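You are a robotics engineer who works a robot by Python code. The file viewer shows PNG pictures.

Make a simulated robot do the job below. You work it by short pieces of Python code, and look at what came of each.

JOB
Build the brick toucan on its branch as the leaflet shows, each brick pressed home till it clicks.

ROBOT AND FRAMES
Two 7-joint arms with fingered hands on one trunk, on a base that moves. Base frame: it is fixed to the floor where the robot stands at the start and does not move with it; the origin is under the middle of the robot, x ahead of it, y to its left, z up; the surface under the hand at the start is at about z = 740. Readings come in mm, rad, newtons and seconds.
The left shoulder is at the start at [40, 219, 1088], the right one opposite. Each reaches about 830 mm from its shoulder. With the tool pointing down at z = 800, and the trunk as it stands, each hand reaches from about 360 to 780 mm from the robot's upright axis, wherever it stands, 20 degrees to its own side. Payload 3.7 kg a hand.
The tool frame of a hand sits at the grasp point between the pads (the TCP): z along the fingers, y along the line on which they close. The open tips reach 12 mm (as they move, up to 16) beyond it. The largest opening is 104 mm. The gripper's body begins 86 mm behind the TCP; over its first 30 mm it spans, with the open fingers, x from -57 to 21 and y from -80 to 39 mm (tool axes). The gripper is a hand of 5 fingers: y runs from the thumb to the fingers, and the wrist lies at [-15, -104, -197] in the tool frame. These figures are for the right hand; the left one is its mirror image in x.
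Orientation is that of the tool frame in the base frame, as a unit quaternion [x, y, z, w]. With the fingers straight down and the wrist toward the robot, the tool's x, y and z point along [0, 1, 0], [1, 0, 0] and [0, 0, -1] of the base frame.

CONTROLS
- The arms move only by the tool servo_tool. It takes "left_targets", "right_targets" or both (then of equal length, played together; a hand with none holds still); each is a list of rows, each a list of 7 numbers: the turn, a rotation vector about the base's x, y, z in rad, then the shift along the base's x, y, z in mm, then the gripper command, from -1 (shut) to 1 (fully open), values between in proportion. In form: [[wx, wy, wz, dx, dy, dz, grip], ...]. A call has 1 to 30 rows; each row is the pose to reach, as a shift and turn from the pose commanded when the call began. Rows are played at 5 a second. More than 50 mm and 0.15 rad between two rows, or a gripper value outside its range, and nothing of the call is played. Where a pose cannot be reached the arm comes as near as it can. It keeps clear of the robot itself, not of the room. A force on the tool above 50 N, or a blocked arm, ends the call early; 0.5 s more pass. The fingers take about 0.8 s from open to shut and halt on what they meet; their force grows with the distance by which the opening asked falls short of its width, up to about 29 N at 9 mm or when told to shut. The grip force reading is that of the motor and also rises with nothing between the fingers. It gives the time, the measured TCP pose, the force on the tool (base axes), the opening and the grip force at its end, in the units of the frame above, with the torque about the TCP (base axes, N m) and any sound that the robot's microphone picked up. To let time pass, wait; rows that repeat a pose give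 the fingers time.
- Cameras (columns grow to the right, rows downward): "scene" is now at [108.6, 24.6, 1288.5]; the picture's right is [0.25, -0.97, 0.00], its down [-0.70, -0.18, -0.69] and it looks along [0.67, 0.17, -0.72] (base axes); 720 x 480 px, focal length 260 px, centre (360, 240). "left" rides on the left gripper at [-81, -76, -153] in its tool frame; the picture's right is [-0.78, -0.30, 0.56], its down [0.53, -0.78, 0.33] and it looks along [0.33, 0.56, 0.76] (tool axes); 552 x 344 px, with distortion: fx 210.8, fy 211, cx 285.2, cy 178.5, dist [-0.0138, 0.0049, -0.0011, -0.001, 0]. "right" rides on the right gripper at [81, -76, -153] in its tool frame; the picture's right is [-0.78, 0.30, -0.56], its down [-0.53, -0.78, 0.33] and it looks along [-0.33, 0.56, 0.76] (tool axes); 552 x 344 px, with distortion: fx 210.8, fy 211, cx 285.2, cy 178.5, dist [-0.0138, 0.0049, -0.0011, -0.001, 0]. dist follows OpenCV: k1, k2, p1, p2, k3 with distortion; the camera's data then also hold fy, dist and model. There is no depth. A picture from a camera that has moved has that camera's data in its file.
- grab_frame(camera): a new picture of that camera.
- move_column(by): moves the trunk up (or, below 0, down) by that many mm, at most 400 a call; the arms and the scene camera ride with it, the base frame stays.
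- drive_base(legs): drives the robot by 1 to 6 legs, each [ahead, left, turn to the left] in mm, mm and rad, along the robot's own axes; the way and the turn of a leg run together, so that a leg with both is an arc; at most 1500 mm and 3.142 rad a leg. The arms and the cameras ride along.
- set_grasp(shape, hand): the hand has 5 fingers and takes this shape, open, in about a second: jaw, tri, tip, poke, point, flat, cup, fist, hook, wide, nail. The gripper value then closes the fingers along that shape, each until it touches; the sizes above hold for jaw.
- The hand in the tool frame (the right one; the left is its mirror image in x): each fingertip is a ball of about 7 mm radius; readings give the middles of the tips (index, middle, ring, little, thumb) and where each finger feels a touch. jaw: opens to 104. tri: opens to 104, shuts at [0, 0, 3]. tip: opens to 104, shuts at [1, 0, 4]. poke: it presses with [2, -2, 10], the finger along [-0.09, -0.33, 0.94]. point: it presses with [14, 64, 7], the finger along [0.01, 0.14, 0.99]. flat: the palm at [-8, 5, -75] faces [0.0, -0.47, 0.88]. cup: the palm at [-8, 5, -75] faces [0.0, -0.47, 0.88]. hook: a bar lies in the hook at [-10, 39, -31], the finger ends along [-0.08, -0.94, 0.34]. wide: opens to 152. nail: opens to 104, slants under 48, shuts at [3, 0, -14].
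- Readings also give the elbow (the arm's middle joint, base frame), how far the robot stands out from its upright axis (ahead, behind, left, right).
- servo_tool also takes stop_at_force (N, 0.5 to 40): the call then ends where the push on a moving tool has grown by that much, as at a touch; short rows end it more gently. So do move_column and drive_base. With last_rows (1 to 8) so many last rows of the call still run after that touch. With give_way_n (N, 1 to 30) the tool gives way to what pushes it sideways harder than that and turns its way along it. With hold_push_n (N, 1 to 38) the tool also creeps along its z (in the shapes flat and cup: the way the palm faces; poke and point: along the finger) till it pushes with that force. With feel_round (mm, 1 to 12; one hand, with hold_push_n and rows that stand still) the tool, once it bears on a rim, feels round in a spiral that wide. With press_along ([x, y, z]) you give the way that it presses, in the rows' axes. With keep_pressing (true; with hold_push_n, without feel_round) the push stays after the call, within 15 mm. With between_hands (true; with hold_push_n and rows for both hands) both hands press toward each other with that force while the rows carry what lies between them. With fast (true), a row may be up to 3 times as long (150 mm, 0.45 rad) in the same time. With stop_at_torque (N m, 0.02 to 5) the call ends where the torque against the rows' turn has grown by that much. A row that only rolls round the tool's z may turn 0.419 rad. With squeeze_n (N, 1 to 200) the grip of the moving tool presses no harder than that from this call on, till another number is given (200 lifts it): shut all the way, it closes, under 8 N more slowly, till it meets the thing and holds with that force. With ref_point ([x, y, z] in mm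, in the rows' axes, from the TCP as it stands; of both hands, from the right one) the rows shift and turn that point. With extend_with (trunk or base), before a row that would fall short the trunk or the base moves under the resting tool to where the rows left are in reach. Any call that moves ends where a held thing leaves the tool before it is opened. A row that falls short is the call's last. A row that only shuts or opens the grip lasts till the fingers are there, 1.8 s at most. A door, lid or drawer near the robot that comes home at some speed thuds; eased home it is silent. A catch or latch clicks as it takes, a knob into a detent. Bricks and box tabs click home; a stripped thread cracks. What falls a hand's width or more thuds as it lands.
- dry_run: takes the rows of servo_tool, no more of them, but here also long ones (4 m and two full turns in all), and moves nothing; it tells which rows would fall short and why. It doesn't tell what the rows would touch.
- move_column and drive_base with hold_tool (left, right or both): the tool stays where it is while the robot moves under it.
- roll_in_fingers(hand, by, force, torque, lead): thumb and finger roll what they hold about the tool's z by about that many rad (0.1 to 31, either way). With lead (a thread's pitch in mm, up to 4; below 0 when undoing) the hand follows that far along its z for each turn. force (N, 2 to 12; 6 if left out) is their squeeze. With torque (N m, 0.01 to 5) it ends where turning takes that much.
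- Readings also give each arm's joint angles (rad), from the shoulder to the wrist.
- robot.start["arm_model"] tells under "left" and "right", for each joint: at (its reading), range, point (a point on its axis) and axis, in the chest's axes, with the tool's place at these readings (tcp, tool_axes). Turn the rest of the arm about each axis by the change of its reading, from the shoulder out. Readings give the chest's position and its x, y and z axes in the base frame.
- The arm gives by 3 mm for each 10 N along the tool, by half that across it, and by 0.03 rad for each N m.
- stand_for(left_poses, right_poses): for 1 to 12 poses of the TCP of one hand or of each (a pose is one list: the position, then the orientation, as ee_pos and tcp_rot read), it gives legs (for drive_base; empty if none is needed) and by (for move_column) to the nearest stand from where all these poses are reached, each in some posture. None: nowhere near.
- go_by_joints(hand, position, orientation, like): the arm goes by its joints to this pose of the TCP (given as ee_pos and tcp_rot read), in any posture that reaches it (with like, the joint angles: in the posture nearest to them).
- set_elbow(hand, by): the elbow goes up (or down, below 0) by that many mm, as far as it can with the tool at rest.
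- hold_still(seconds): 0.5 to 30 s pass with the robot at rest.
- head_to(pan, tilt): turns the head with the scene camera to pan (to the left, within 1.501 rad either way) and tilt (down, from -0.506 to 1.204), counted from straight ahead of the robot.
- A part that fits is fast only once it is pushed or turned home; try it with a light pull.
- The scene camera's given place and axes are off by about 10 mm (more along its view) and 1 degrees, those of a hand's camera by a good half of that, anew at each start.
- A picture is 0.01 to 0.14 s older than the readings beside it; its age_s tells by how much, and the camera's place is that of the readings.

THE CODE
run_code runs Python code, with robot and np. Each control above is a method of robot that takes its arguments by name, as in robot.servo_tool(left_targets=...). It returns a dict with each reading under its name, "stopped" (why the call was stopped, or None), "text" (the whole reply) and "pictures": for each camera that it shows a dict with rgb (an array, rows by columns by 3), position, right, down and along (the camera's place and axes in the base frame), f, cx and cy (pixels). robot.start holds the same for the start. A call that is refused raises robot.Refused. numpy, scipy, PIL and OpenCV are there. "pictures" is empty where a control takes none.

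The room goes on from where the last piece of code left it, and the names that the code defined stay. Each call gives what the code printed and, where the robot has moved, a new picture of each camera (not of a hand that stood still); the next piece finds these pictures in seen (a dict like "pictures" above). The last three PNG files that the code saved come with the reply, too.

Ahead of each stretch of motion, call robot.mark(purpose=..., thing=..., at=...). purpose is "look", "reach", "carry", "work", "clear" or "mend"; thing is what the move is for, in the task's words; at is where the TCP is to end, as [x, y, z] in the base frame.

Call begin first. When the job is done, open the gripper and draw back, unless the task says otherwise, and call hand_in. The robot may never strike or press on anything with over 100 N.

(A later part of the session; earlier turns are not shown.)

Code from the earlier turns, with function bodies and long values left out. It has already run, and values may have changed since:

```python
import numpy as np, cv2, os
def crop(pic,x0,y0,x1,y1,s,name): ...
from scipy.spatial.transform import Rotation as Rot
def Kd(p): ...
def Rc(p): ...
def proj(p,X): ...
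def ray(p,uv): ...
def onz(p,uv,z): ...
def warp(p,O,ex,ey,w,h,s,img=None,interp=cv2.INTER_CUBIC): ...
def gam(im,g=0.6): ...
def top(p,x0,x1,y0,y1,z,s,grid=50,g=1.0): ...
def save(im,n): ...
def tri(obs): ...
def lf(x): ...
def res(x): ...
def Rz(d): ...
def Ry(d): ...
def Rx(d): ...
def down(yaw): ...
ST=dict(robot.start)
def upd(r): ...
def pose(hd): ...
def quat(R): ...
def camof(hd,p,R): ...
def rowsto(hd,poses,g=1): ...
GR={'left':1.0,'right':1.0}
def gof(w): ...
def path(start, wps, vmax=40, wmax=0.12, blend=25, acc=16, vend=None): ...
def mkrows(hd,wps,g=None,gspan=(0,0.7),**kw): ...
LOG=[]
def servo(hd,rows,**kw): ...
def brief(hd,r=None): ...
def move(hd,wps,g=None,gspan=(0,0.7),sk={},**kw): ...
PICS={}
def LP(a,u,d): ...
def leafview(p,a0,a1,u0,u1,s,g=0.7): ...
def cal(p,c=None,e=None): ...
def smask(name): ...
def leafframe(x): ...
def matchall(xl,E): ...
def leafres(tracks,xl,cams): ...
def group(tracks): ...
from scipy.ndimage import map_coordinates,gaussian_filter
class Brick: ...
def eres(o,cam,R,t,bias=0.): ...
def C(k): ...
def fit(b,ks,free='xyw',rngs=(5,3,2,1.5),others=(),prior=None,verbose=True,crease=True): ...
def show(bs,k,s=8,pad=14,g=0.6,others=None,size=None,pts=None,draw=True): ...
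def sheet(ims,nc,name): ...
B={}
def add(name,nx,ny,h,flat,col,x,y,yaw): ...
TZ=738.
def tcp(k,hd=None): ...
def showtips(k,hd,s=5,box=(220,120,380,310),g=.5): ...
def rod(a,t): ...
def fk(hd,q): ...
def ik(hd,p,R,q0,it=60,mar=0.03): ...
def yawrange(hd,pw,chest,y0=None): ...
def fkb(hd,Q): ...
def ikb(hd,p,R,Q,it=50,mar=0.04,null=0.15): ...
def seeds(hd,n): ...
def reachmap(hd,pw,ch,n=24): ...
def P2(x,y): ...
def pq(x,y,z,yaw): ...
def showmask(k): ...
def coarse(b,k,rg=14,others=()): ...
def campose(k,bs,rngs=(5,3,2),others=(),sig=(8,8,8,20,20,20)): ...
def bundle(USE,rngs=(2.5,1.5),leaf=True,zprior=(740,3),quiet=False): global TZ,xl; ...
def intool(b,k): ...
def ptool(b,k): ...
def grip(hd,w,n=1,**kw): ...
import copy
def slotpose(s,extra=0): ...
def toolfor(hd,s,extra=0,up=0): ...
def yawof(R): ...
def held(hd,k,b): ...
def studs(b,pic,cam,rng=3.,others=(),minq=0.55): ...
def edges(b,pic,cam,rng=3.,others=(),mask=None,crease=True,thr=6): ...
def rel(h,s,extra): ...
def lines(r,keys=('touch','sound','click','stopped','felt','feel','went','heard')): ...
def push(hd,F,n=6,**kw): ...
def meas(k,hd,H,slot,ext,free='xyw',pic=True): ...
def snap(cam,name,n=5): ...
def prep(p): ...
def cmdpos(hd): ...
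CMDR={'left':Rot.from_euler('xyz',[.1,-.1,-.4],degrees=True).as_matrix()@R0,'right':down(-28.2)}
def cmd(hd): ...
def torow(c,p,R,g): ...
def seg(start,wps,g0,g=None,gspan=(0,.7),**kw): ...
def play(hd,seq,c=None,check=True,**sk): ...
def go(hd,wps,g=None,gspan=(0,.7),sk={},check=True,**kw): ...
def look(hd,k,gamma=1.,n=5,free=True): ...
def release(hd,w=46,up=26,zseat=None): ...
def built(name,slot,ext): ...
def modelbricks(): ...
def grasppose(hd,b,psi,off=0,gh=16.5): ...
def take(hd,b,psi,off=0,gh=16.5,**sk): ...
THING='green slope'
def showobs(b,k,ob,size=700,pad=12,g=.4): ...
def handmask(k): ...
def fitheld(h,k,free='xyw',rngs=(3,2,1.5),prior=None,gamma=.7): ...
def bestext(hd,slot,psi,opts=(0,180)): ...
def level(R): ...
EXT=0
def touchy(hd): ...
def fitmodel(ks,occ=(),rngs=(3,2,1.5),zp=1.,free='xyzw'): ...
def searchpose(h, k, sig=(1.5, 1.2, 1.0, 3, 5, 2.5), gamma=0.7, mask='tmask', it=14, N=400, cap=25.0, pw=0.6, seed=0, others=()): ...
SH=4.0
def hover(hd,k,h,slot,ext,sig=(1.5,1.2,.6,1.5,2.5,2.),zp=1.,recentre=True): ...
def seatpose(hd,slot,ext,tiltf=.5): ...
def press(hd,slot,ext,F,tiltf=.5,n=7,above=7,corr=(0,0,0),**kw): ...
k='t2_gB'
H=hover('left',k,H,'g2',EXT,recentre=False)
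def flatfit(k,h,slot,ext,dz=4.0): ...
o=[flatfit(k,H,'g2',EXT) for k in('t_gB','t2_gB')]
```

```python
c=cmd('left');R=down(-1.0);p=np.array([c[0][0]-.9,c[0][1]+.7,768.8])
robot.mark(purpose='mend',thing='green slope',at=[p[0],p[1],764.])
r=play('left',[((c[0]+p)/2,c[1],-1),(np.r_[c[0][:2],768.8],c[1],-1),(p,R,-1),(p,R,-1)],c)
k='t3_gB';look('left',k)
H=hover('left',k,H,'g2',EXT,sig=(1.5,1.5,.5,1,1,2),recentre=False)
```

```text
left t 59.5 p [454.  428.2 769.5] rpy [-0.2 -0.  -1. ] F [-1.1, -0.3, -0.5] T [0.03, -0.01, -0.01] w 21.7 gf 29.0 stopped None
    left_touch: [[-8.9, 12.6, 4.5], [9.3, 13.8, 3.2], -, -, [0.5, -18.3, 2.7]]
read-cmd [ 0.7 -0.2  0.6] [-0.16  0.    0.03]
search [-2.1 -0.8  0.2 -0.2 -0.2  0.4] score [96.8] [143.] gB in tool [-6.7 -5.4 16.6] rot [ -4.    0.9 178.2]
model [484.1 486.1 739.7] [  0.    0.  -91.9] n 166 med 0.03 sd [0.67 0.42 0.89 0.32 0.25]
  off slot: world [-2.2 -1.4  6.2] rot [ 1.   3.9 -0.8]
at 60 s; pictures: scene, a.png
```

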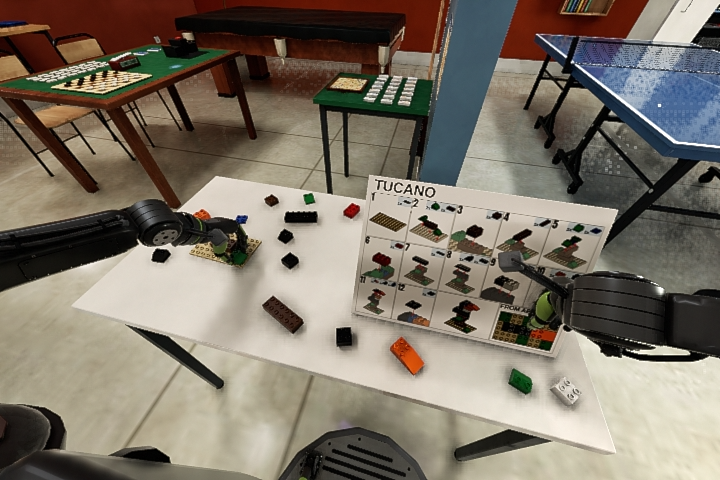

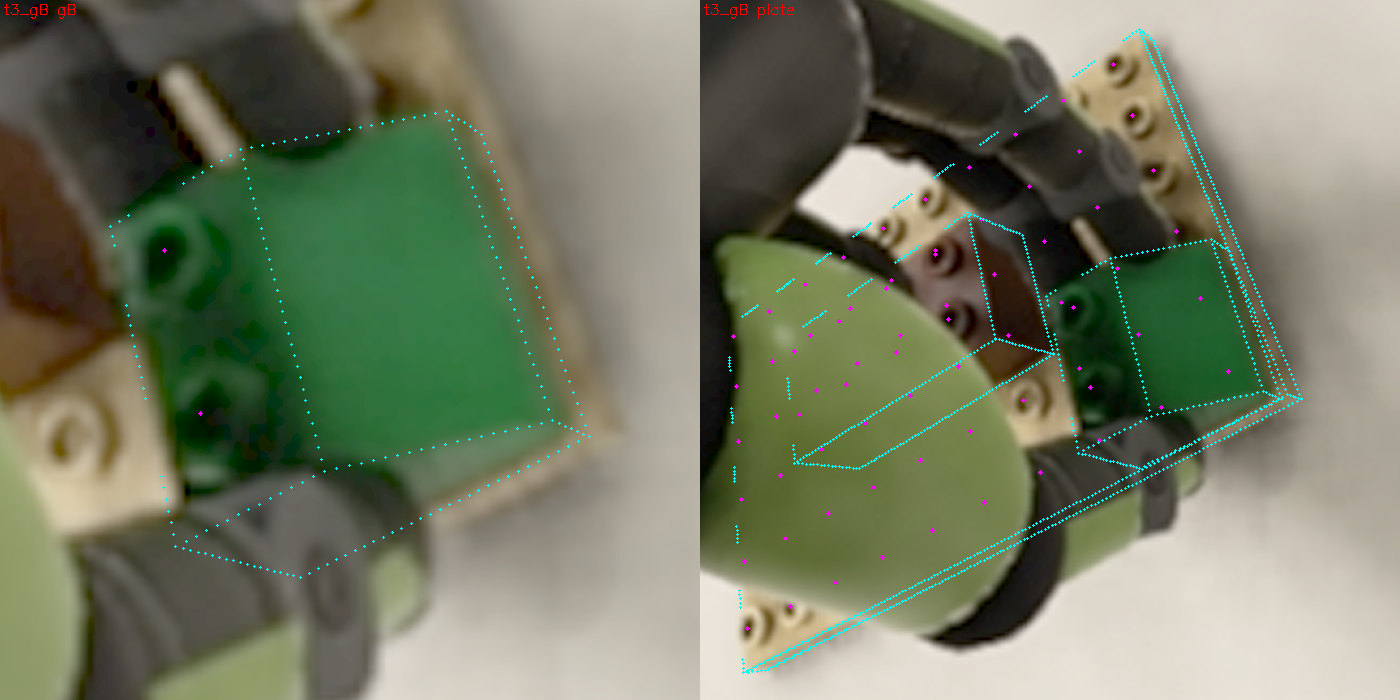

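```python
o1=flatfit('t3_gB',H,'g2',EXT,5.)
upd(robot.hold_still(seconds=0.5));brief('left');print(ST['left_touch'],ST['left_fingertips'],ST['left_mean force'])
k='t4_gB';look('left',k,n=8);o2=flatfit(k,H,'g2',EXT,5.)
save(np.hstack([o1[1],o2[1]]),'a.png')
save(show([H],k,size=1000,pad=16,g=.6,draw=False),'b.png')
```

```text
model [484.  486.1 739.8] [  0.    0.  -91.8] n 171 med 0.04 sd [0.67 0.44 0.92 0.32 0.25]
search [-1.3 -0.7  0.   0.  -0.   2.3] score [112.5] [142.3] gB in tool [-6.5 -4.2 17.8] rot [ -0.   -0.  176.9]
  off slot: world [-1.  -1.2  5. ] rot [-0.   0.  -2.3]
left t 60.0 p [454.1 428.6 769.8] rpy [-0.2 -0.1 -1. ] F [-0.3, 0.1, 0.6] T [-0.01, 0.0, 0.01] w 21.7 gf 28.9 stopped None
[[-9.0, 13.0, 3.9], [8.2, 13.5, 3.2], None, None, [0.3, -18.4, 2.5]] [[-9.0, 16.8, 3.6], [9.0, 17.7, 3.1], [25.1, -3.4, -66.3], [37.2, -4.8, -70.3], [0.1, -22.4, 3.1]] [0.16, -0.28, -0.15]
read-cmd [0.8 0.2 0.9] [-0.24 -0.08  0.03]
model [484.  485.7 738.7] [  0.    0.  -91.8] n 158 med 0.04 sd [0.61 0.37 0.81 0.29 0.25]
search [ 0.  -0.6  0.   0.   0.   2.3] score [128.5] [139.3] gB in tool [-5.6 -4.  18.8] rot [ -0.    0.  176.9]
  off slot: world [-0.8  0.1  5. ] rot [ 0.   0.  -2.3]
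at 60 s; pictures: scene, a.png, b.png
```

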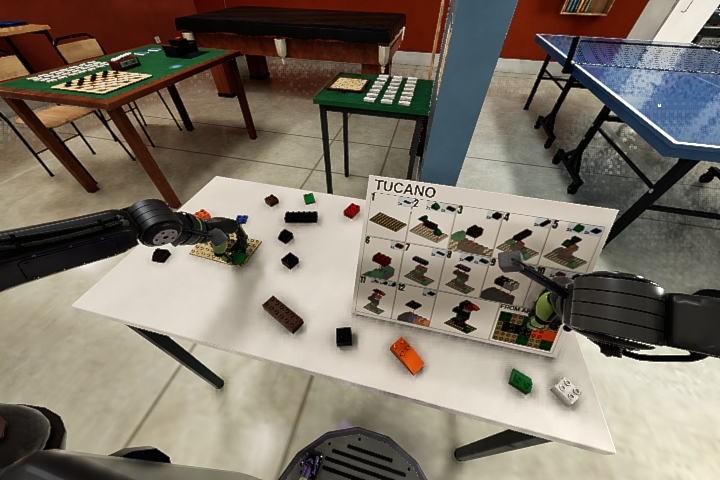

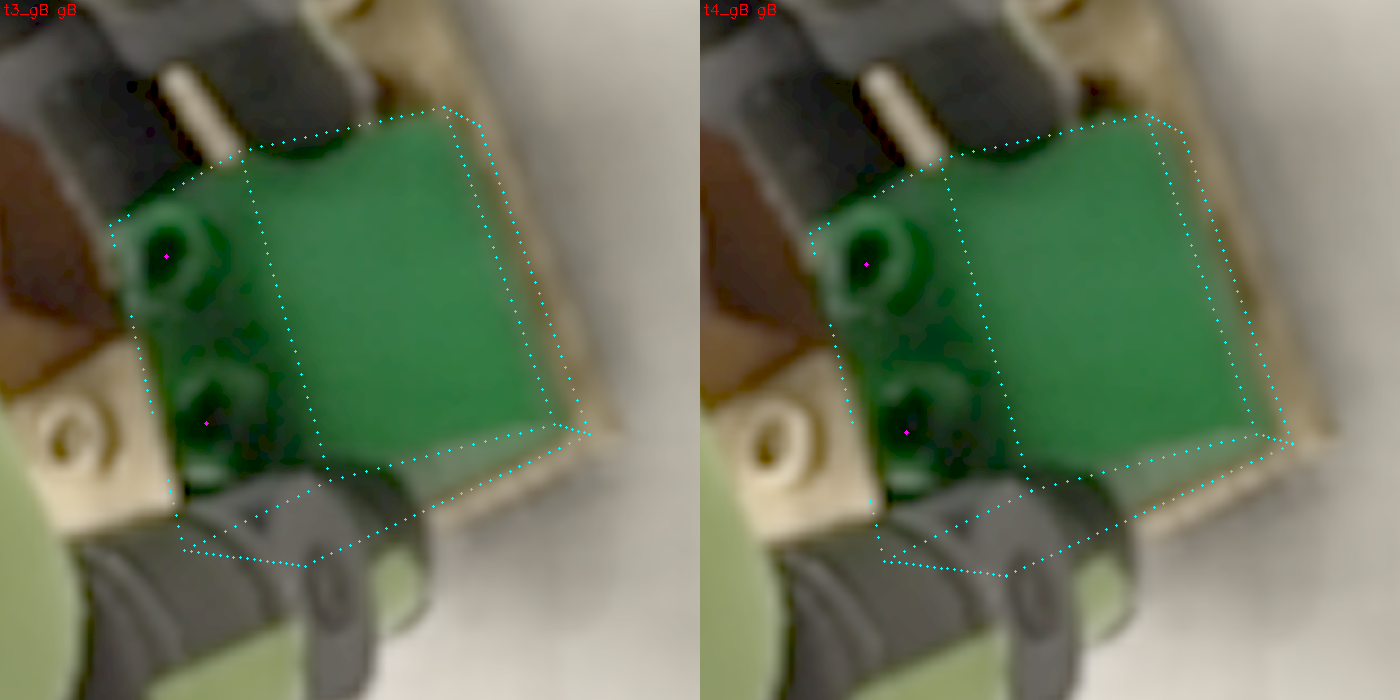

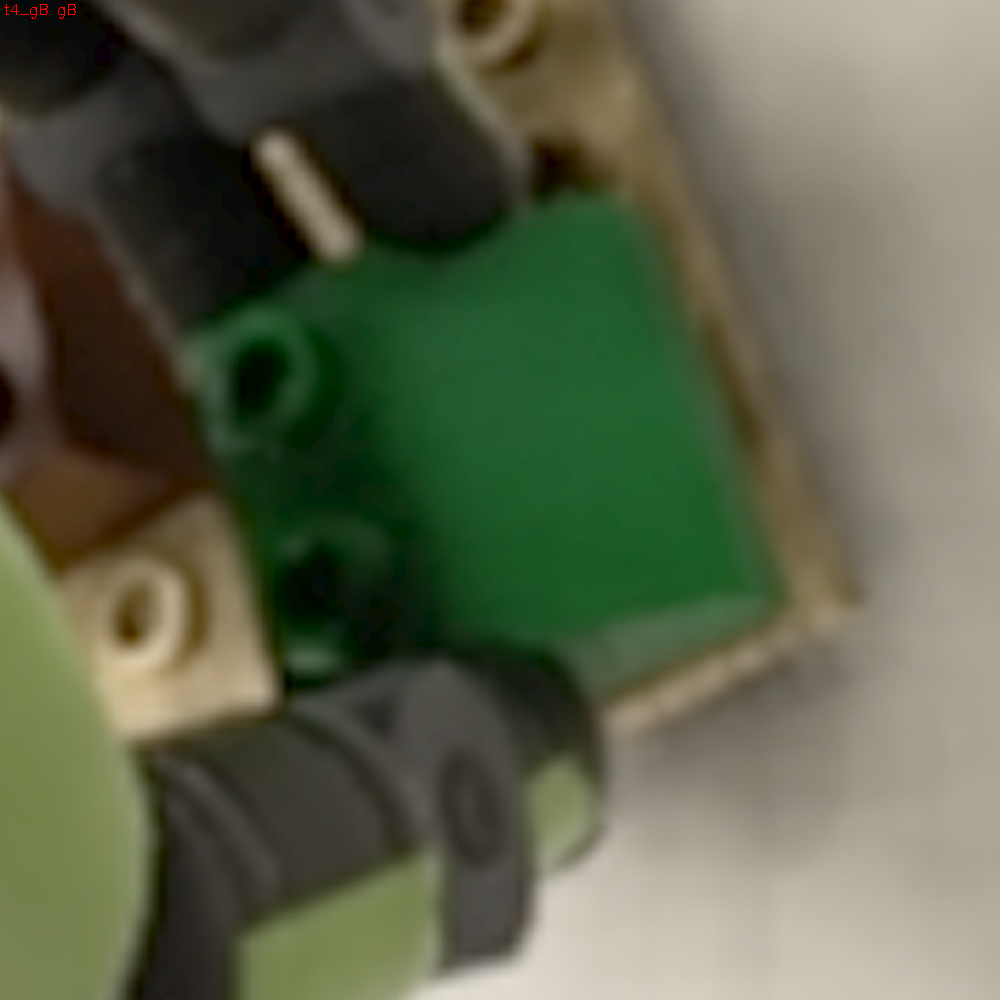

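```python
def chroma(p,col):
    f=p['rgbf']+4.;r,g,b=f[...,0],f[...,1],f[...,2];s=r+g+b
    return {'g':(g-r)/s,'r':(r-g)/s,'o':(r-b)/s,'b':(b-r)/s,'br':(r-g)/s}[col]
ims=[]
for k in('o_gB','t_gB','t4_gB'):
    ch=chroma(PICS[k],'g');PICS['_c']=dict(PICS[k],rgb=np.repeat(((ch+.1)*500).clip(0,255).astype(np.uint8)[...,None],3,2))
    h=held('left',k,H) if k=='o_gB' else (o[0][0] if k=='t_gB' else o2[0])
    if k=='o_gB':
        tp,TR=tcp(k);h.R=TR@np.diag([1,-1,-1])@Rz(180);h.t=tp+TR@[-5.2,-.6,16.1]
    ims.append(show([h],'_c',size=520,pad=8,g=1))
save(np.hstack(ims),'a.png')
```

```text
at 60 s; pictures: a.png
```

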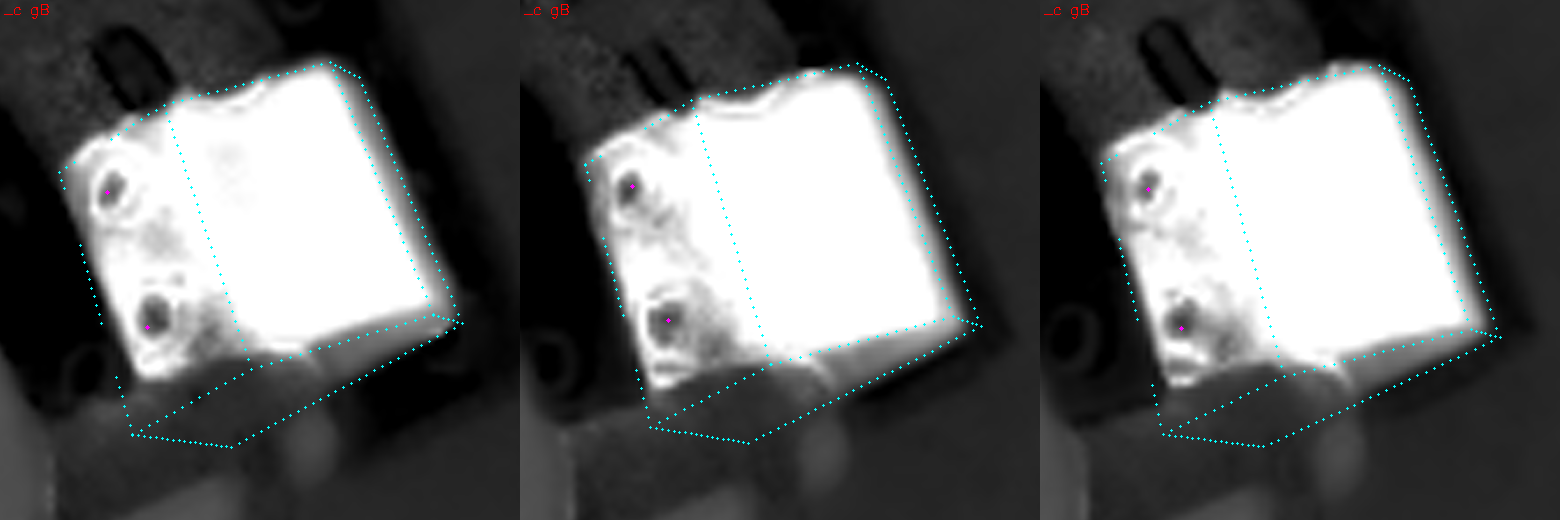

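```python
def featimg(p,col):
    f=p['rgbf'];lum=255*((f.mean(2)+2)/257)**.7
    if col in('k','w','t'): return 255*((f+2)/257)**(.7 if col=='k' else 1.)
    r,g,b=f[...,0],f[...,1],f[...,2];s=r+g+b+40
    ch={'g':(g-r),'r':(r-g),'o':(r-g),'b':(b-r),'br':(r-g)}[col]/s
    return np.stack([np.tanh(ch*3.5)*200,lum*.3,lum*0],-1).astype(np.float32)
def searchpose(h,k,sig=(1.5,1.2,1.0,3,5,2.5),mask='tmask',it=14,N=400,cap=25.,pw=.6,seed=0,others=(),img=None,quiet=False):
    p=PICS[k];cam=C(k);tp,TR=tcp(k);im=gaussian_filter(featimg(p,h.col) if img is None else img,(.6,.6,0));gy,gx=np.gradient(im,axis=(0,1));m=p[mask]
    lg=gaussian_filter(np.log(p['rgbf'].mean(2)+6),.4)
    X,T,K=h.samples(cam,others,margin=1.5);uv=proj(cam,X@h.R.T+h.t).round().astype(int);ok=m[uv[:,1].clip(0,343),uv[:,0].clip(0,551)]==0;X,T,K=X[ok],T[ok],K[ok]
    Sx=np.c_[h.studs,np.full(len(h.studs),h.h+SH)];uv=proj(cam,Sx@h.R.T+h.t).round().astype(int);md=cv2.dilate(m,np.ones((7,7),np.uint8));Sx=Sx[md[uv[:,1].clip(0,343),uv[:,0].clip(0,551)]==0]
    an=np.linspace(0,2*np.pi,8,endpoint=False);ring=np.c_[np.cos(an),np.sin(an),0*an];bias=.4 if h.col=='k' else .1
    Si=(Sx[:,None]+ring*1.5).reshape(-1,3);So=(Sx[:,None]+ring*4.0).reshape(-1,3);cen=tp+TR@[0,-2,3.5];sig=np.array(sig,float);hR,ht=h.R.copy(),h.t.copy()
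    if np.linalg.norm(cen-ht)>40: cen=ht
    def poses(V):
        dR=Rot.from_rotvec(np.radians(V[:,3:])@TR.T).as_matrix();return dR@hR,np.einsum('nij,j->ni',dR,ht-cen)+cen+V[:,:3]@TR.T
    def smp(I,q): return map_coordinates(I,[q[...,1],q[...,0]],order=1,mode='nearest')
    def score(V):
        Rs,ts=poses(V);pr=lambda Y:proj(cam,np.einsum('nij,mj->nmi',Rs,Y)+ts[:,None])
        q=pr(X);tn=pr(X+T*.5)-q;tn/=np.linalg.norm(tn,axis=2,keepdims=True);nr=np.stack([-tn[...,1],tn[...,0]],-1)
        ce=pr(np.array([[0,0,h.h/2]]));nr*=np.sign(((q-ce)*nr).sum(-1))[...,None];q=q-nr*(bias*(K>0))[None,:,None]
        g=np.sqrt(sum((smp(gx[...,c],q)*nr[...,0]+smp(gy[...,c],q)*nr[...,1])**2 for c in range(3)))
        s=np.log1p(g/cap*3).sum(1)
        if len(Sx) and h.col!='k': s=s+(smp(lg,pr(So)).reshape(len(V),-1,8).mean(2)-smp(lg,pr(Si)).reshape(len(V),-1,8).mean(2)).clip(-1,.8).sum(1)*25
        return s-pw*((V/sig)**2).sum(1)
    r_=np.random.RandomState(seed);mu=np.zeros(6);Cv=np.diag((sig*1.3)**2)
    for i in range(it):
        V=r_.multivariate_normal(mu,Cv,N*(5 if i==0 else 1));s=score(V);el=V[np.argsort(-s)[:40]];Cv=.7*((el-mu).T@(el-mu))/40+.3*Cv if i>1 else np.cov(el.T)*1.3;mu=el.mean(0)
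    Rs,ts=poses(mu[None]);h.R,h.t=Rs[0],ts[0]
    if not quiet: print('search',mu.round(1),'score',score(mu[None]).round(1),'from',score(np.zeros((1,6))).round(1),end=' ');ptool(h,k)
    return h
oo=[flatfit(k,H,'g2',EXT,dz) for k,dz in(('t_gB',4),('t2_gB',4),('t4_gB',5.))]
h=copy.deepcopy(oo[2][0]);h=searchpose(h,'t4_gB',(1.5,1.5,1,3,3,2));rel(h,'g2',EXT)
save(np.hstack([oo[2][1],show([h],'t4_gB',size=700,pad=12,g=.45)]),'a.png')
```

```text
model [484.2 486.3 740.4] [  0.    0.  -91.6] n 161 med 0.03 sd [0.25 0.26 0.34 0.15 0.22]
search [ 0.2  1.3 -0.   0.  -0.   1.6] score [223.8] from [201.7] gB in tool [-3.9 -1.9 16.5] rot [ -0.8   1.  180. ]
  off slot: world [1.2 0.2 4. ] rot [ 0.  -0.  -1.6]
model [485.4 486.9 740.2] [  0.    0.  -91.6] n 146 med 0.03 sd [0.28 0.31 0.35 0.17 0.22]
search [ 0.4  1.4 -0.  -0.  -0.   4.6] score [217.9] from [201.3] gB in tool [-3.1 -2.7 16.9] rot [ -1.1   1.  176.5]
  off slot: world [1.1 0.5 4. ] rot [ 0.1 -0.1 -4.6]
model [484.  485.7 738.6] [  0.    0.  -91.8] n 158 med 0.04 sd [0.6  0.37 0.81 0.29 0.25]
search [ 0.2  0.   0.  -0.   0.   2.7] score [223.4] from [219.5] gB in tool [-5.4 -3.4 18.9] rot [  0.    0.  176.5]
  off slot: world [-0.3  0.3  5. ] rot [ 0.  -0.  -2.7]
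search [ 0.2  0.2  0.3 -0.8  0.1  0.5] score [221.4] from [220.9] gB in tool [-5.2 -3.1 19.2] rot [  0.8   0.2 176. ]
  off slot: world [0.1 0.5 4.7] rot [ 0.1 -0.8 -3.2]
at 60 s; pictures: a.png
```

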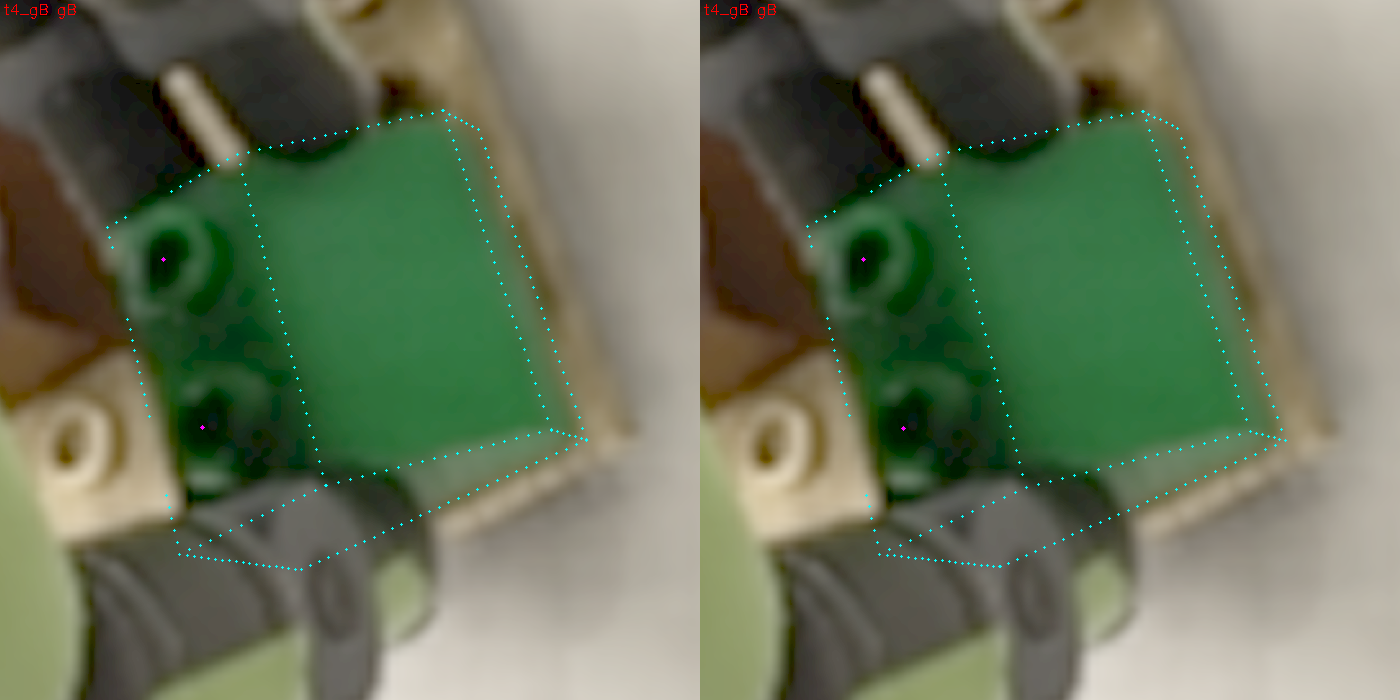

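```python
c=cmd('left');hb=oo[2][0];dR=Rz(2.5);p=hb.t+dR@(c[0]-hb.t)+[0.1,-0.3,0];R=dR@c[1]
robot.mark(purpose='work',thing='green slope',at=[p[0],p[1],764.])
r=play('left',[(p,R,-1),(p,R,-1)],c)
r=push('left',22,7)
k='t5_gB';look('left',k,free=False);o5=flatfit(k,H,'g2',EXT,0. if 'heard' in r else 4.);save(o5[1],'a.png')
```

```text
left t 60.7 p [454.2 428.5 769.2] rpy [-0.2 -0.1  1.8] F [0.6, -0.2, -0.4] T [-0.01, 0.0, 0.03] w 21.7 gf 28.7 stopped None
    left_touch: [[-8.6, 13.1, 3.2], [8.6, 14.1, 3.1], -, -, [0.1, -18.5, 3.5]]
left t 62.3 p [453.2 429.3 761.7] rpy [-0.2 -0.8  1.6] F [-3.5, 0.5, 22.5] T [-0.02, 0.13, -0.03] w 22.2 gf 28.7 stopped None
    left_touch: [[-9.7, 12.6, 3.1], [8.7, 14.0, 2.0], -, -, [0.8, -18.5, 3.0]]
    heard: click
model [485.1 486.7 740.2] [  0.    0.  -91.5] n 148 med 0.05 sd [0.74 0.54 1.15 0.31 0.26]
search [ 0.2  0.8  0.  -0.   0.   1.8] score [221.4] from [217.] gB in tool [-5.5 -1.5 15.1] rot [-8.000e-01  1.000e-01  1.751e+02]
  off slot: world [0.6 0.2 0. ] rot [ 0.  -0.  -1.8]
at 62 s; pictures: scene, left, a.png
```

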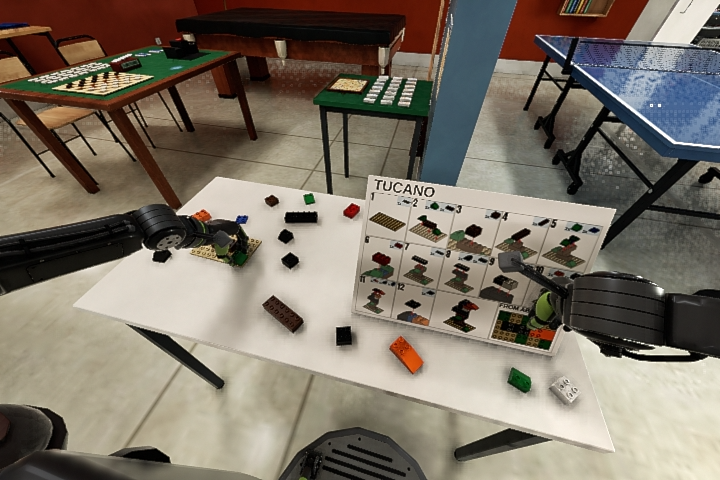

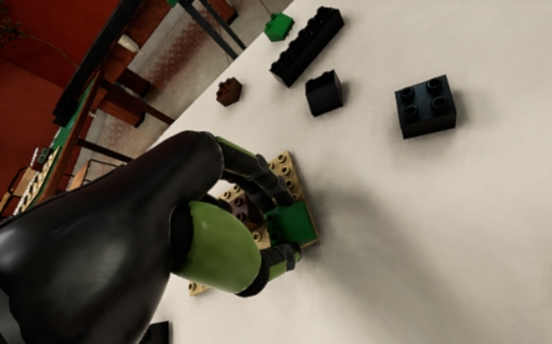

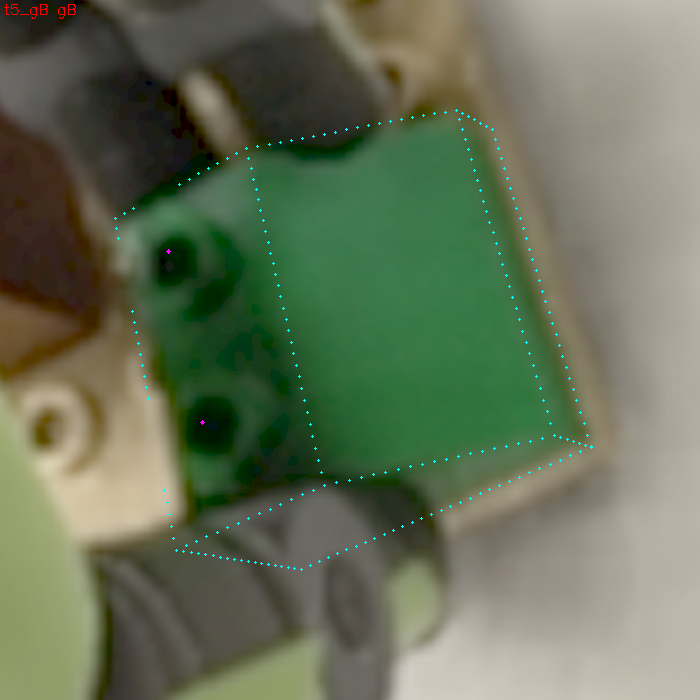

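```python
built('gB','g2',0)
print(onz(C('p_br24'),[(161.5,118.5),(187.3,88),(174.2,66)],TZ+9))
print(onz(C('g_br24'),[(142,106),(170,73),(158.5,52)],TZ+9))
B['gD'].set(728,47,TZ,95);add('kp',2,2,1/3,None,'k',628,-5,45);add('blue12',2,1,1,None,'b',715,-175,0);B.pop('hid')
for nm,uv in(('gD',(161.5,118.5)),('kp',(187.3,88)),('blue12',(174.2,66))):
    b=B[nm];b.t[:2]=onz(C('p_br24'),uv,TZ+b.h/2+1)[:2]
ims=[]
for nm,ks in(('gD',['p_br24','g_br24','start_left']),('kp',['p_br24','g_br24','start_left']),('blue12',['p_br24','g_br24','h_gB'])):
    best=None
    for dy in((0,) if nm=='gD' else (0,30,60,90,120,150)):
        b=copy.deepcopy(B[nm]);b.R=Rz(dy)@b.R;ob=fit(b,ks,rngs=(4,3,2,1.5),verbose=False)
        sc_=sum((o['w']*np.exp(-eres(o,C(k),b.R,b.t,-.4)**2/.3)).sum() for k,o in ob.items())
        if best is None or sc_>best[0]: best=(sc_,b)
    B[nm]=best[1];print(nm,B[nm].t,B[nm].yaw)
    ims+=[show([B[nm]],k,size=330,pad=6,g=.5) for k in ks]
sheet(ims,3,'a.png')
```

```text
[[ 739.38361007   64.60871639  750.20724614]
 [ 634.21262938   24.89261027  750.20724614]
 [ 739.65062498 -158.62046489  750.20724614]]
[[ 745.90820557   59.72949882  750.20724614]
 [ 631.66744694   27.79181878  750.20724614]
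 [ 743.29894595 -163.11224819  750.20724614]]
gD [740.29180785  65.98176794 741.20724614] 90.37631162253844
kp [647.28857938  10.06404568 741.20724614] 145.15694639993816
blue12 [ 740.31990586 -158.24906403  741.20724614] 45.933557080228226
at 62 s; pictures: a.png
```

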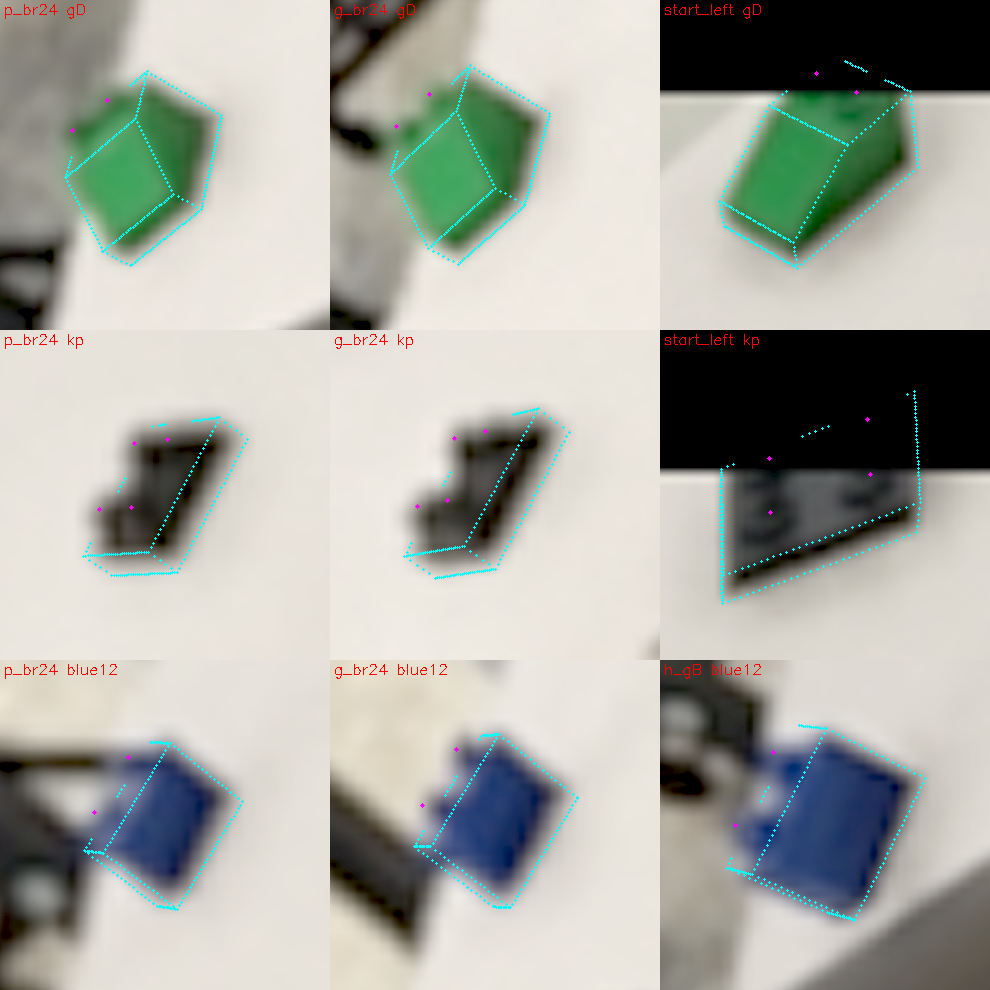

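```python
LC=np.array([[383,107,743],[544,112,1008],[556,-316,1008],[395,-321,743.]])
u,v=np.meshgrid(np.linspace(0,1,32),np.linspace(0,1,44));LEAFPTS=LC[0]+u.reshape(-1,1)*(LC[1]-LC[0])+v.reshape(-1,1)*(LC[3]-LC[0])
print(onz(C('p_br24'),(207.2,75.8),TZ+2),onz(C('start_left'),(481,26.3),TZ+2),onz(C('p_br24'),(203,102.5),TZ+1))
u,v=np.meshgrid(np.linspace(0,1,24),np.linspace(0,1,24));LEAFPTS=np.vstack([LEAFPTS,np.array([575,25,743])+u.reshape(-1,1)*[-45,0,235]+v.reshape(-1,1)*np.array([7,-260,0])])
def segd(a,b,Pt):
    d=b-a;t=np.clip((Pt-a)@d/(d@d+1e-9),0,1);return np.linalg.norm(Pt-a-t[:,None]*d,axis=1).min()
def armclear(hd,pts,p,R,obst=None):
    Pt=LEAFPTS if obst is None else obst;sg=-1 if hd=='left' else 1;T=lambda v:p+R@(np.array(v,float)*[sg,1,1])
    return dict(up=segd(pts[2],pts[3],Pt)-62,fore=min(segd(pts[3],pts[4],Pt)-55,segd(pts[4],pts[5],Pt)-47),wrist=segd(pts[5],pts[6],Pt)-50,
      hand=min(segd(T([-15,-104,-197]),T([-17,-40,-115]),Pt)-40,segd(T([5,10,-75]),T([-40,10,-75]),Pt)-30,segd(T([0,40,-30]),T([0,25,0]),Pt)-18,segd(T([0,-45,-70]),T([0,-30,0]),Pt)-18),cam=segd(T([85,-85,-165]),T([10,-95,-175]),Pt)-28)
def stand(x,y,hd_,dz=0): return np.array([x,y,1088.+dz]),Rz(hd_)
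def circle(hd,p,R,st,n=60):
    ch,Rb=st;Q,ok,pts=ikb(hd,Rb.T@(p-ch),Rb.T@R,seeds(hd,n),null=0.0,it=60);sg=1 if hd=='left' else -1
    ok&=(Q[:,5]*sg<0.3)&(pts[:,3,1]*sg>150);return Q[ok],pts[ok]@Rb.T+ch
def report(hd,p,R,st,n=60):
    Q,W=circle(hd,p,R,st,n)
    if not len(Q): print('   none');return
    o=np.argsort(W[:,3,2]);zs=W[o,3,2];out=[]
    for z in np.arange(950,1400,50):
        i=o[abs(zs-z).argmin()]
        if abs(W[i,3,2]-z)<26: c=armclear(hd,W[i],p,R);kk=min(c,key=c.get);out.append('%d:%s%d'%(W[i,3,2],kk[0],c[kk]))
    print('   ',' '.join(out),' q4',Q[0,3].round(2))
for l in LOG[-12:]: print(l['left_ee_pos'],l['left_elbow'],l['left_joint angles'])
pD=np.array([740,62,757.])
for s in[(100,100,0),(100,150,0),(100,200,0),(100,150,-20),(100,200,-20),(100,250,-20),(80,200,-30),(100,250,-35)]:
    print(s,end='');report('left',pD,down(0),stand(*s))
```

```text
[565.58970452  27.32441328 743.20724614] [565.40772147  28.88764476 743.20724614] [570.52235846 113.55891573 742.20724614]
[488.1, 488.1, 762.8] [102.4, 525.6, 1048.0] [0.923, 1.389, -1.243, 1.548, 1.3, -0.611, 0.257]
[486.1, 487.0, 763.5] [104.6, 524.2, 1050.4] [0.927, 1.398, -1.236, 1.567, 1.3, -0.634, 0.258]
[489.6, 156.0, 789.6] [259.7, 431.5, 988.6] [1.115, 0.782, -1.204, 1.518, 1.763, -1.173, -0.944]
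[490.2, 154.5, 757.4] [256.5, 421.8, 975.0] [1.063, 0.752, -1.213, 1.464, 1.745, -1.14, -1.004]
[491.2, 153.9, 758.2] [256.5, 421.8, 975.0] [1.065, 0.752, -1.211, 1.464, 1.745, -1.14, -1.004]
[456.6, 430.7, 776.3] [83.3, 531.4, 1058.0] [0.867, 1.463, -1.185, 1.827, 1.105, -0.693, 0.524]
[453.3, 429.0, 769.2] [82.7, 531.8, 1063.3] [0.848, 1.473, -1.196, 1.829, 1.119, -0.642, 0.501]
[453.5, 427.5, 767.2] [82.0, 532.5, 1059.2] [0.84, 1.466, -1.196, 1.822, 1.107, -0.632, 0.506]
[455.3, 427.6, 767.5] [83.7, 533.2, 1057.9] [0.834, 1.463, -1.196, 1.817, 1.094, -0.621, 0.517]
[454.0, 428.2, 769.5] [82.7, 533.9, 1059.4] [0.838, 1.468, -1.187, 1.847, 1.049, -0.677, 0.586]
[454.2, 428.5, 769.2] [83.1, 534.6, 1056.5] [0.836, 1.463, -1.182, 1.859, 1.0, -0.705, 0.668]
[453.2, 429.3, 761.7] [83.6, 530.6, 1056.6] [0.817, 1.452, -1.185, 1.841, 0.97, -0.674, 0.684]
(100, 100, 0)    949:f16 1002:f17 1050:f9  q4 0.89
(100, 150, 0)   none
(100, 200, 0)   none
(100, 150, -20)    936:f40 991:f39 1046:f34 1142:f18  q4 1.26
(100, 200, -20)    957:f39 1094:f24 1127:f15  q4 1.08
(100, 250, -20)    949:f33 978:f34 1060:f24 1093:f14  q4 0.83
(80, 200, -30)    950:f43 1044:f37 1125:f24 1125:f24  q4 1.22
(100, 250, -35)    957:f49 1017:f46 1039:f44 1108:f35  q4 1.25
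at 62 s; pictures: none, as the robot has not moved
```

```python
def letgo(hd,w=46,up=60,zseat=None,then=None):
    c,seq,s0=release(hd,w,zseat=zseat);g=gof(w)
    wps=[(s0[0]+[0,0,up],s0[1])]+(then or [])
    robot.mark(purpose='clear',thing=THING,at=[float(x) for x in wps[-1][0]])
    return play(hd,seq+seg(s0,wps,g,vmax=36,acc=10,blend=15),c)
def drive(x,y,hdg,**kw):
    x0,y0,h0=ST['robot x, y, heading'];th=(np.radians(hdg)-h0+np.pi)%(2*np.pi)-np.pi;d=Rz(-np.degrees(h0))[:2,:2]@[x-x0,y-y0]
    V=np.eye(2) if abs(th)<1e-4 else np.array([[np.sin(th),-(1-np.cos(th))],[1-np.cos(th),np.sin(th)]])/th
    a=np.linalg.solve(V,d);r=upd(robot.drive_base(legs=[[float(a[0]),float(a[1]),float(th)]],**kw));x1,y1,h1=ST['robot x, y, heading']
    for hd in CMDR:
        if kw.get('hold_tool') not in(hd,'both'): CMDR[hd]=Rz(np.degrees(h1-h0))@CMDR[hd]
    print('base',x1,y1,round(np.degrees(h1),1),'stopped',r['stopped']);lines(r,('heard',));brief('left');brief('right');return r
r=letgo('left',46,70,zseat=763.)
robot.mark(purpose='reach',thing='green slope',at=[740,62,757])
r=drive(80,200,-30)
print(r['text'])
```

```text
left t 65.4 p [451.9 427.8 832.2] rpy [-0.3  0.   1.6] F [0.0, 1.0, 0.8] T [-0.01, 0.01, 0.02] w 47.1 gf 0.1 stopped None
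base 83.1 199.2 -30.5 stopped None
left t 67.8 p [690.5 341.7 833. ] rpy [ -0.3   0.  -28.8] F [-0.5, 0.1, -0.5] T [-0.03, 0.01, 0.0] w 47.1 gf 0.0 stopped None
right t 67.8 p [ 315.8 -202.4  844.4] rpy [ -0.2   0.2 -58.7] F [0.0, -0.4, 0.6] T [-0.01, -0.02, 0.02] w 4.8 gf 0.0 stopped None
clock: 67.8
left_ee_pos: [690.5, 341.7, 833.0]
left_tcp_rot: [0.861, 0.509, -0.002, 0.001]
left_force: [-0.5, 0.1, -0.5]
left_ft_torque: [-0.03, 0.01, 0.0]
left_width: 47.1
left_finger_force: 0.0
left_shape: tri
left_fingertips: [[-8.2, 29.4, 4.4], [8.6, 30.6, 4.7], [25.3, -7.1, -55.8], [35.8, -7.7, -61.9], [0.0, -31.1, 3.0]]
left_joint angles: [0.916, 1.518, -1.08, 1.92, 1.15, -0.853, 0.576]
left_elbow: [415.0, 627.0, 1077.6]
right_ee_pos: [315.8, -202.4, 844.4]
right_tcp_rot: [0.963, 0.27, -0.002, -0.001]
right_force: [0.0, -0.4, 0.6]
right_ft_torque: [-0.01, -0.02, 0.02]
right_width: 4.8
right_finger_force: 0.0
right_shape: jaw
right_fingertips: [[5.3, 9.7, 3.8], [-11.7, 10.1, 4.0], [-28.4, 10.8, 0.5], [-43.3, 12.0, -11.9], [-0.3, -11.7, 3.3]]
right_joint angles: [1.773, 0.96, -1.99, 2.356, -2.274, 1.541, -1.175]
right_elbow: [48.2, -322.4, 1120.0]
trunk travel left (down, up): [-325.0, 146.0]
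robot x, y, heading: [83.1, 199.2, -0.532]
stands out: [518.0, 387.0, 599.0, 537.0]
chest position: [84.5, 201.9, 1087.6]
chest axes: [[0.8627, -0.5058, -0.0009], [0.5058, 0.8627, -0.0014], [0.0015, 0.0008, 1.0]]
head pan, tilt: [0.25, 0.806]
at 68 s; pictures: scene, right, left
```

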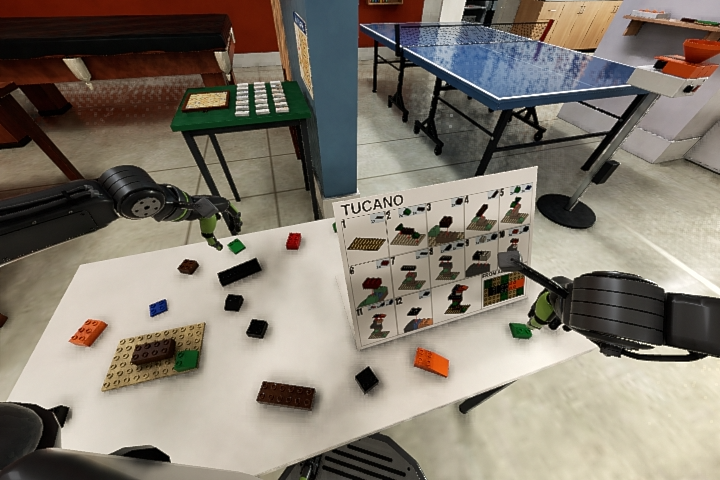

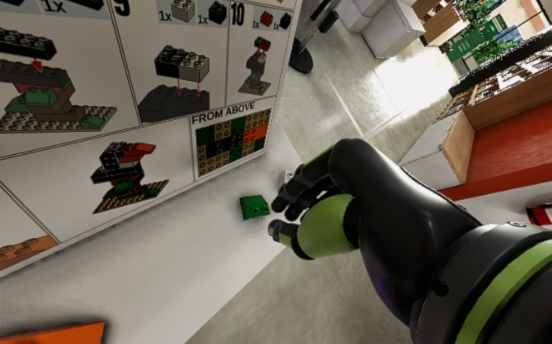

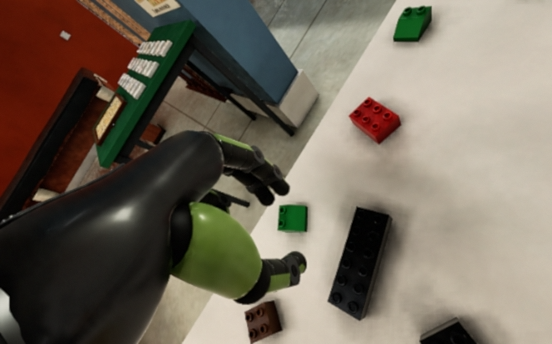

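```python
k='l_far';look('left',k);snap('right','leaf4');snap('scene','s6')
NB={}
for nm in['gD','red','gC','k26','br22']:
    b=copy.deepcopy(B[nm]);sh=coarse(b,k,10);print(nm,sh,end=' ');b.t[:2]=onz(C(k),proj(C(k),b.t+[0,0,10])+sh,TZ+10)[:2];fit(b,[k]);NB[nm]=b;print('    was',B[nm].t.round(1),round(B[nm].yaw,1))
sheet([show([b],k,size=300,pad=8) for b in NB.values()],5,'a.png')
save(leafview(C('leaf4'),230,415,0,185,7,.6),'b.png')
b=NB['gD'];gp,R=grasppose('left',b,b.yaw-90,-3,15.5);c=cmd('left')
seq=seg(c,[(gp+[0,120,50],down(-10)),(gp+[0,0,35],R),(gp,R)],GR['left'])
print(robot.dry_run(left_targets=[torow(c,*s) for s in seq])['text'])
def here(): return np.array(ST['chest position']),Rz(np.degrees(ST['robot x, y, heading'][2]))
report('left',gp,R,here(),200);report('left',gp+[0,0,35],R,here(),200);report('left',gp+[0,120,50],down(-10),here(),200)
```

```text
read-cmd [ 1.   0.1 -0. ] [-0.21  0.14  0.45]
gD [1 0] gD [739.8  65.7 741.2] rpy [ 0.   0.  89.4] n 138 med 0.04 bias -0.52 sd [0.11 0.13 0.59]
    was [740.3  66.  741.2] 90.4
red [0 0] red [713.8 198.  741.2] rpy [  0.    0.  -18.8] n 181 med 0.09 bias -0.46 sd [0.1  0.08 0.24]
    was [713.6 198.5 741.2] -18.0
gC [ 0 -1] gC [735.9 347.6 741.2] rpy [   0.     0.  -144.8] n 146 med 0.12 bias -0.43 sd [0.13 0.1  0.48]
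    was [734.5 348.4 741.2] -144.3
k26 [ 0 -1] k26 [645.1 337.  741.2] rpy [  0.    0.  -74.5] n 258 med 0.09 bias -0.57 sd [0.06 0.07 0.11]
    was [644.5 337.1 741.2] -73.9
br22 [-1 -1] br22 [696.1 460.7 741.2] rpy [ 0.   0.  62.9] n 119 med 0.09 bias -0.49 sd [0.1  0.14 0.4 ]
    was [693.8 460.9 741.2] 63.3
every row is in reach
left fingertips at the last pose, as now bent (base frame): [[771.0, 54.0, 752.0], [771.0, 72.0, 752.0], [734.0, 88.0, 812.0], [734.0, 99.0, 818.0], [710.0, 63.0, 753.0]]
    952:f46 1007:f43 1044:f40 1106:f32 1138:f24  q4 1.25
    953:f33 1000:f34 1051:f34 1104:f33 1150:f31  q4 1.29
    950:c77 1003:c77 1054:c77 1093:c77 1150:c77 1200:c77  q4 1.63
at 68 s; pictures: scene, a.png, b.png
```

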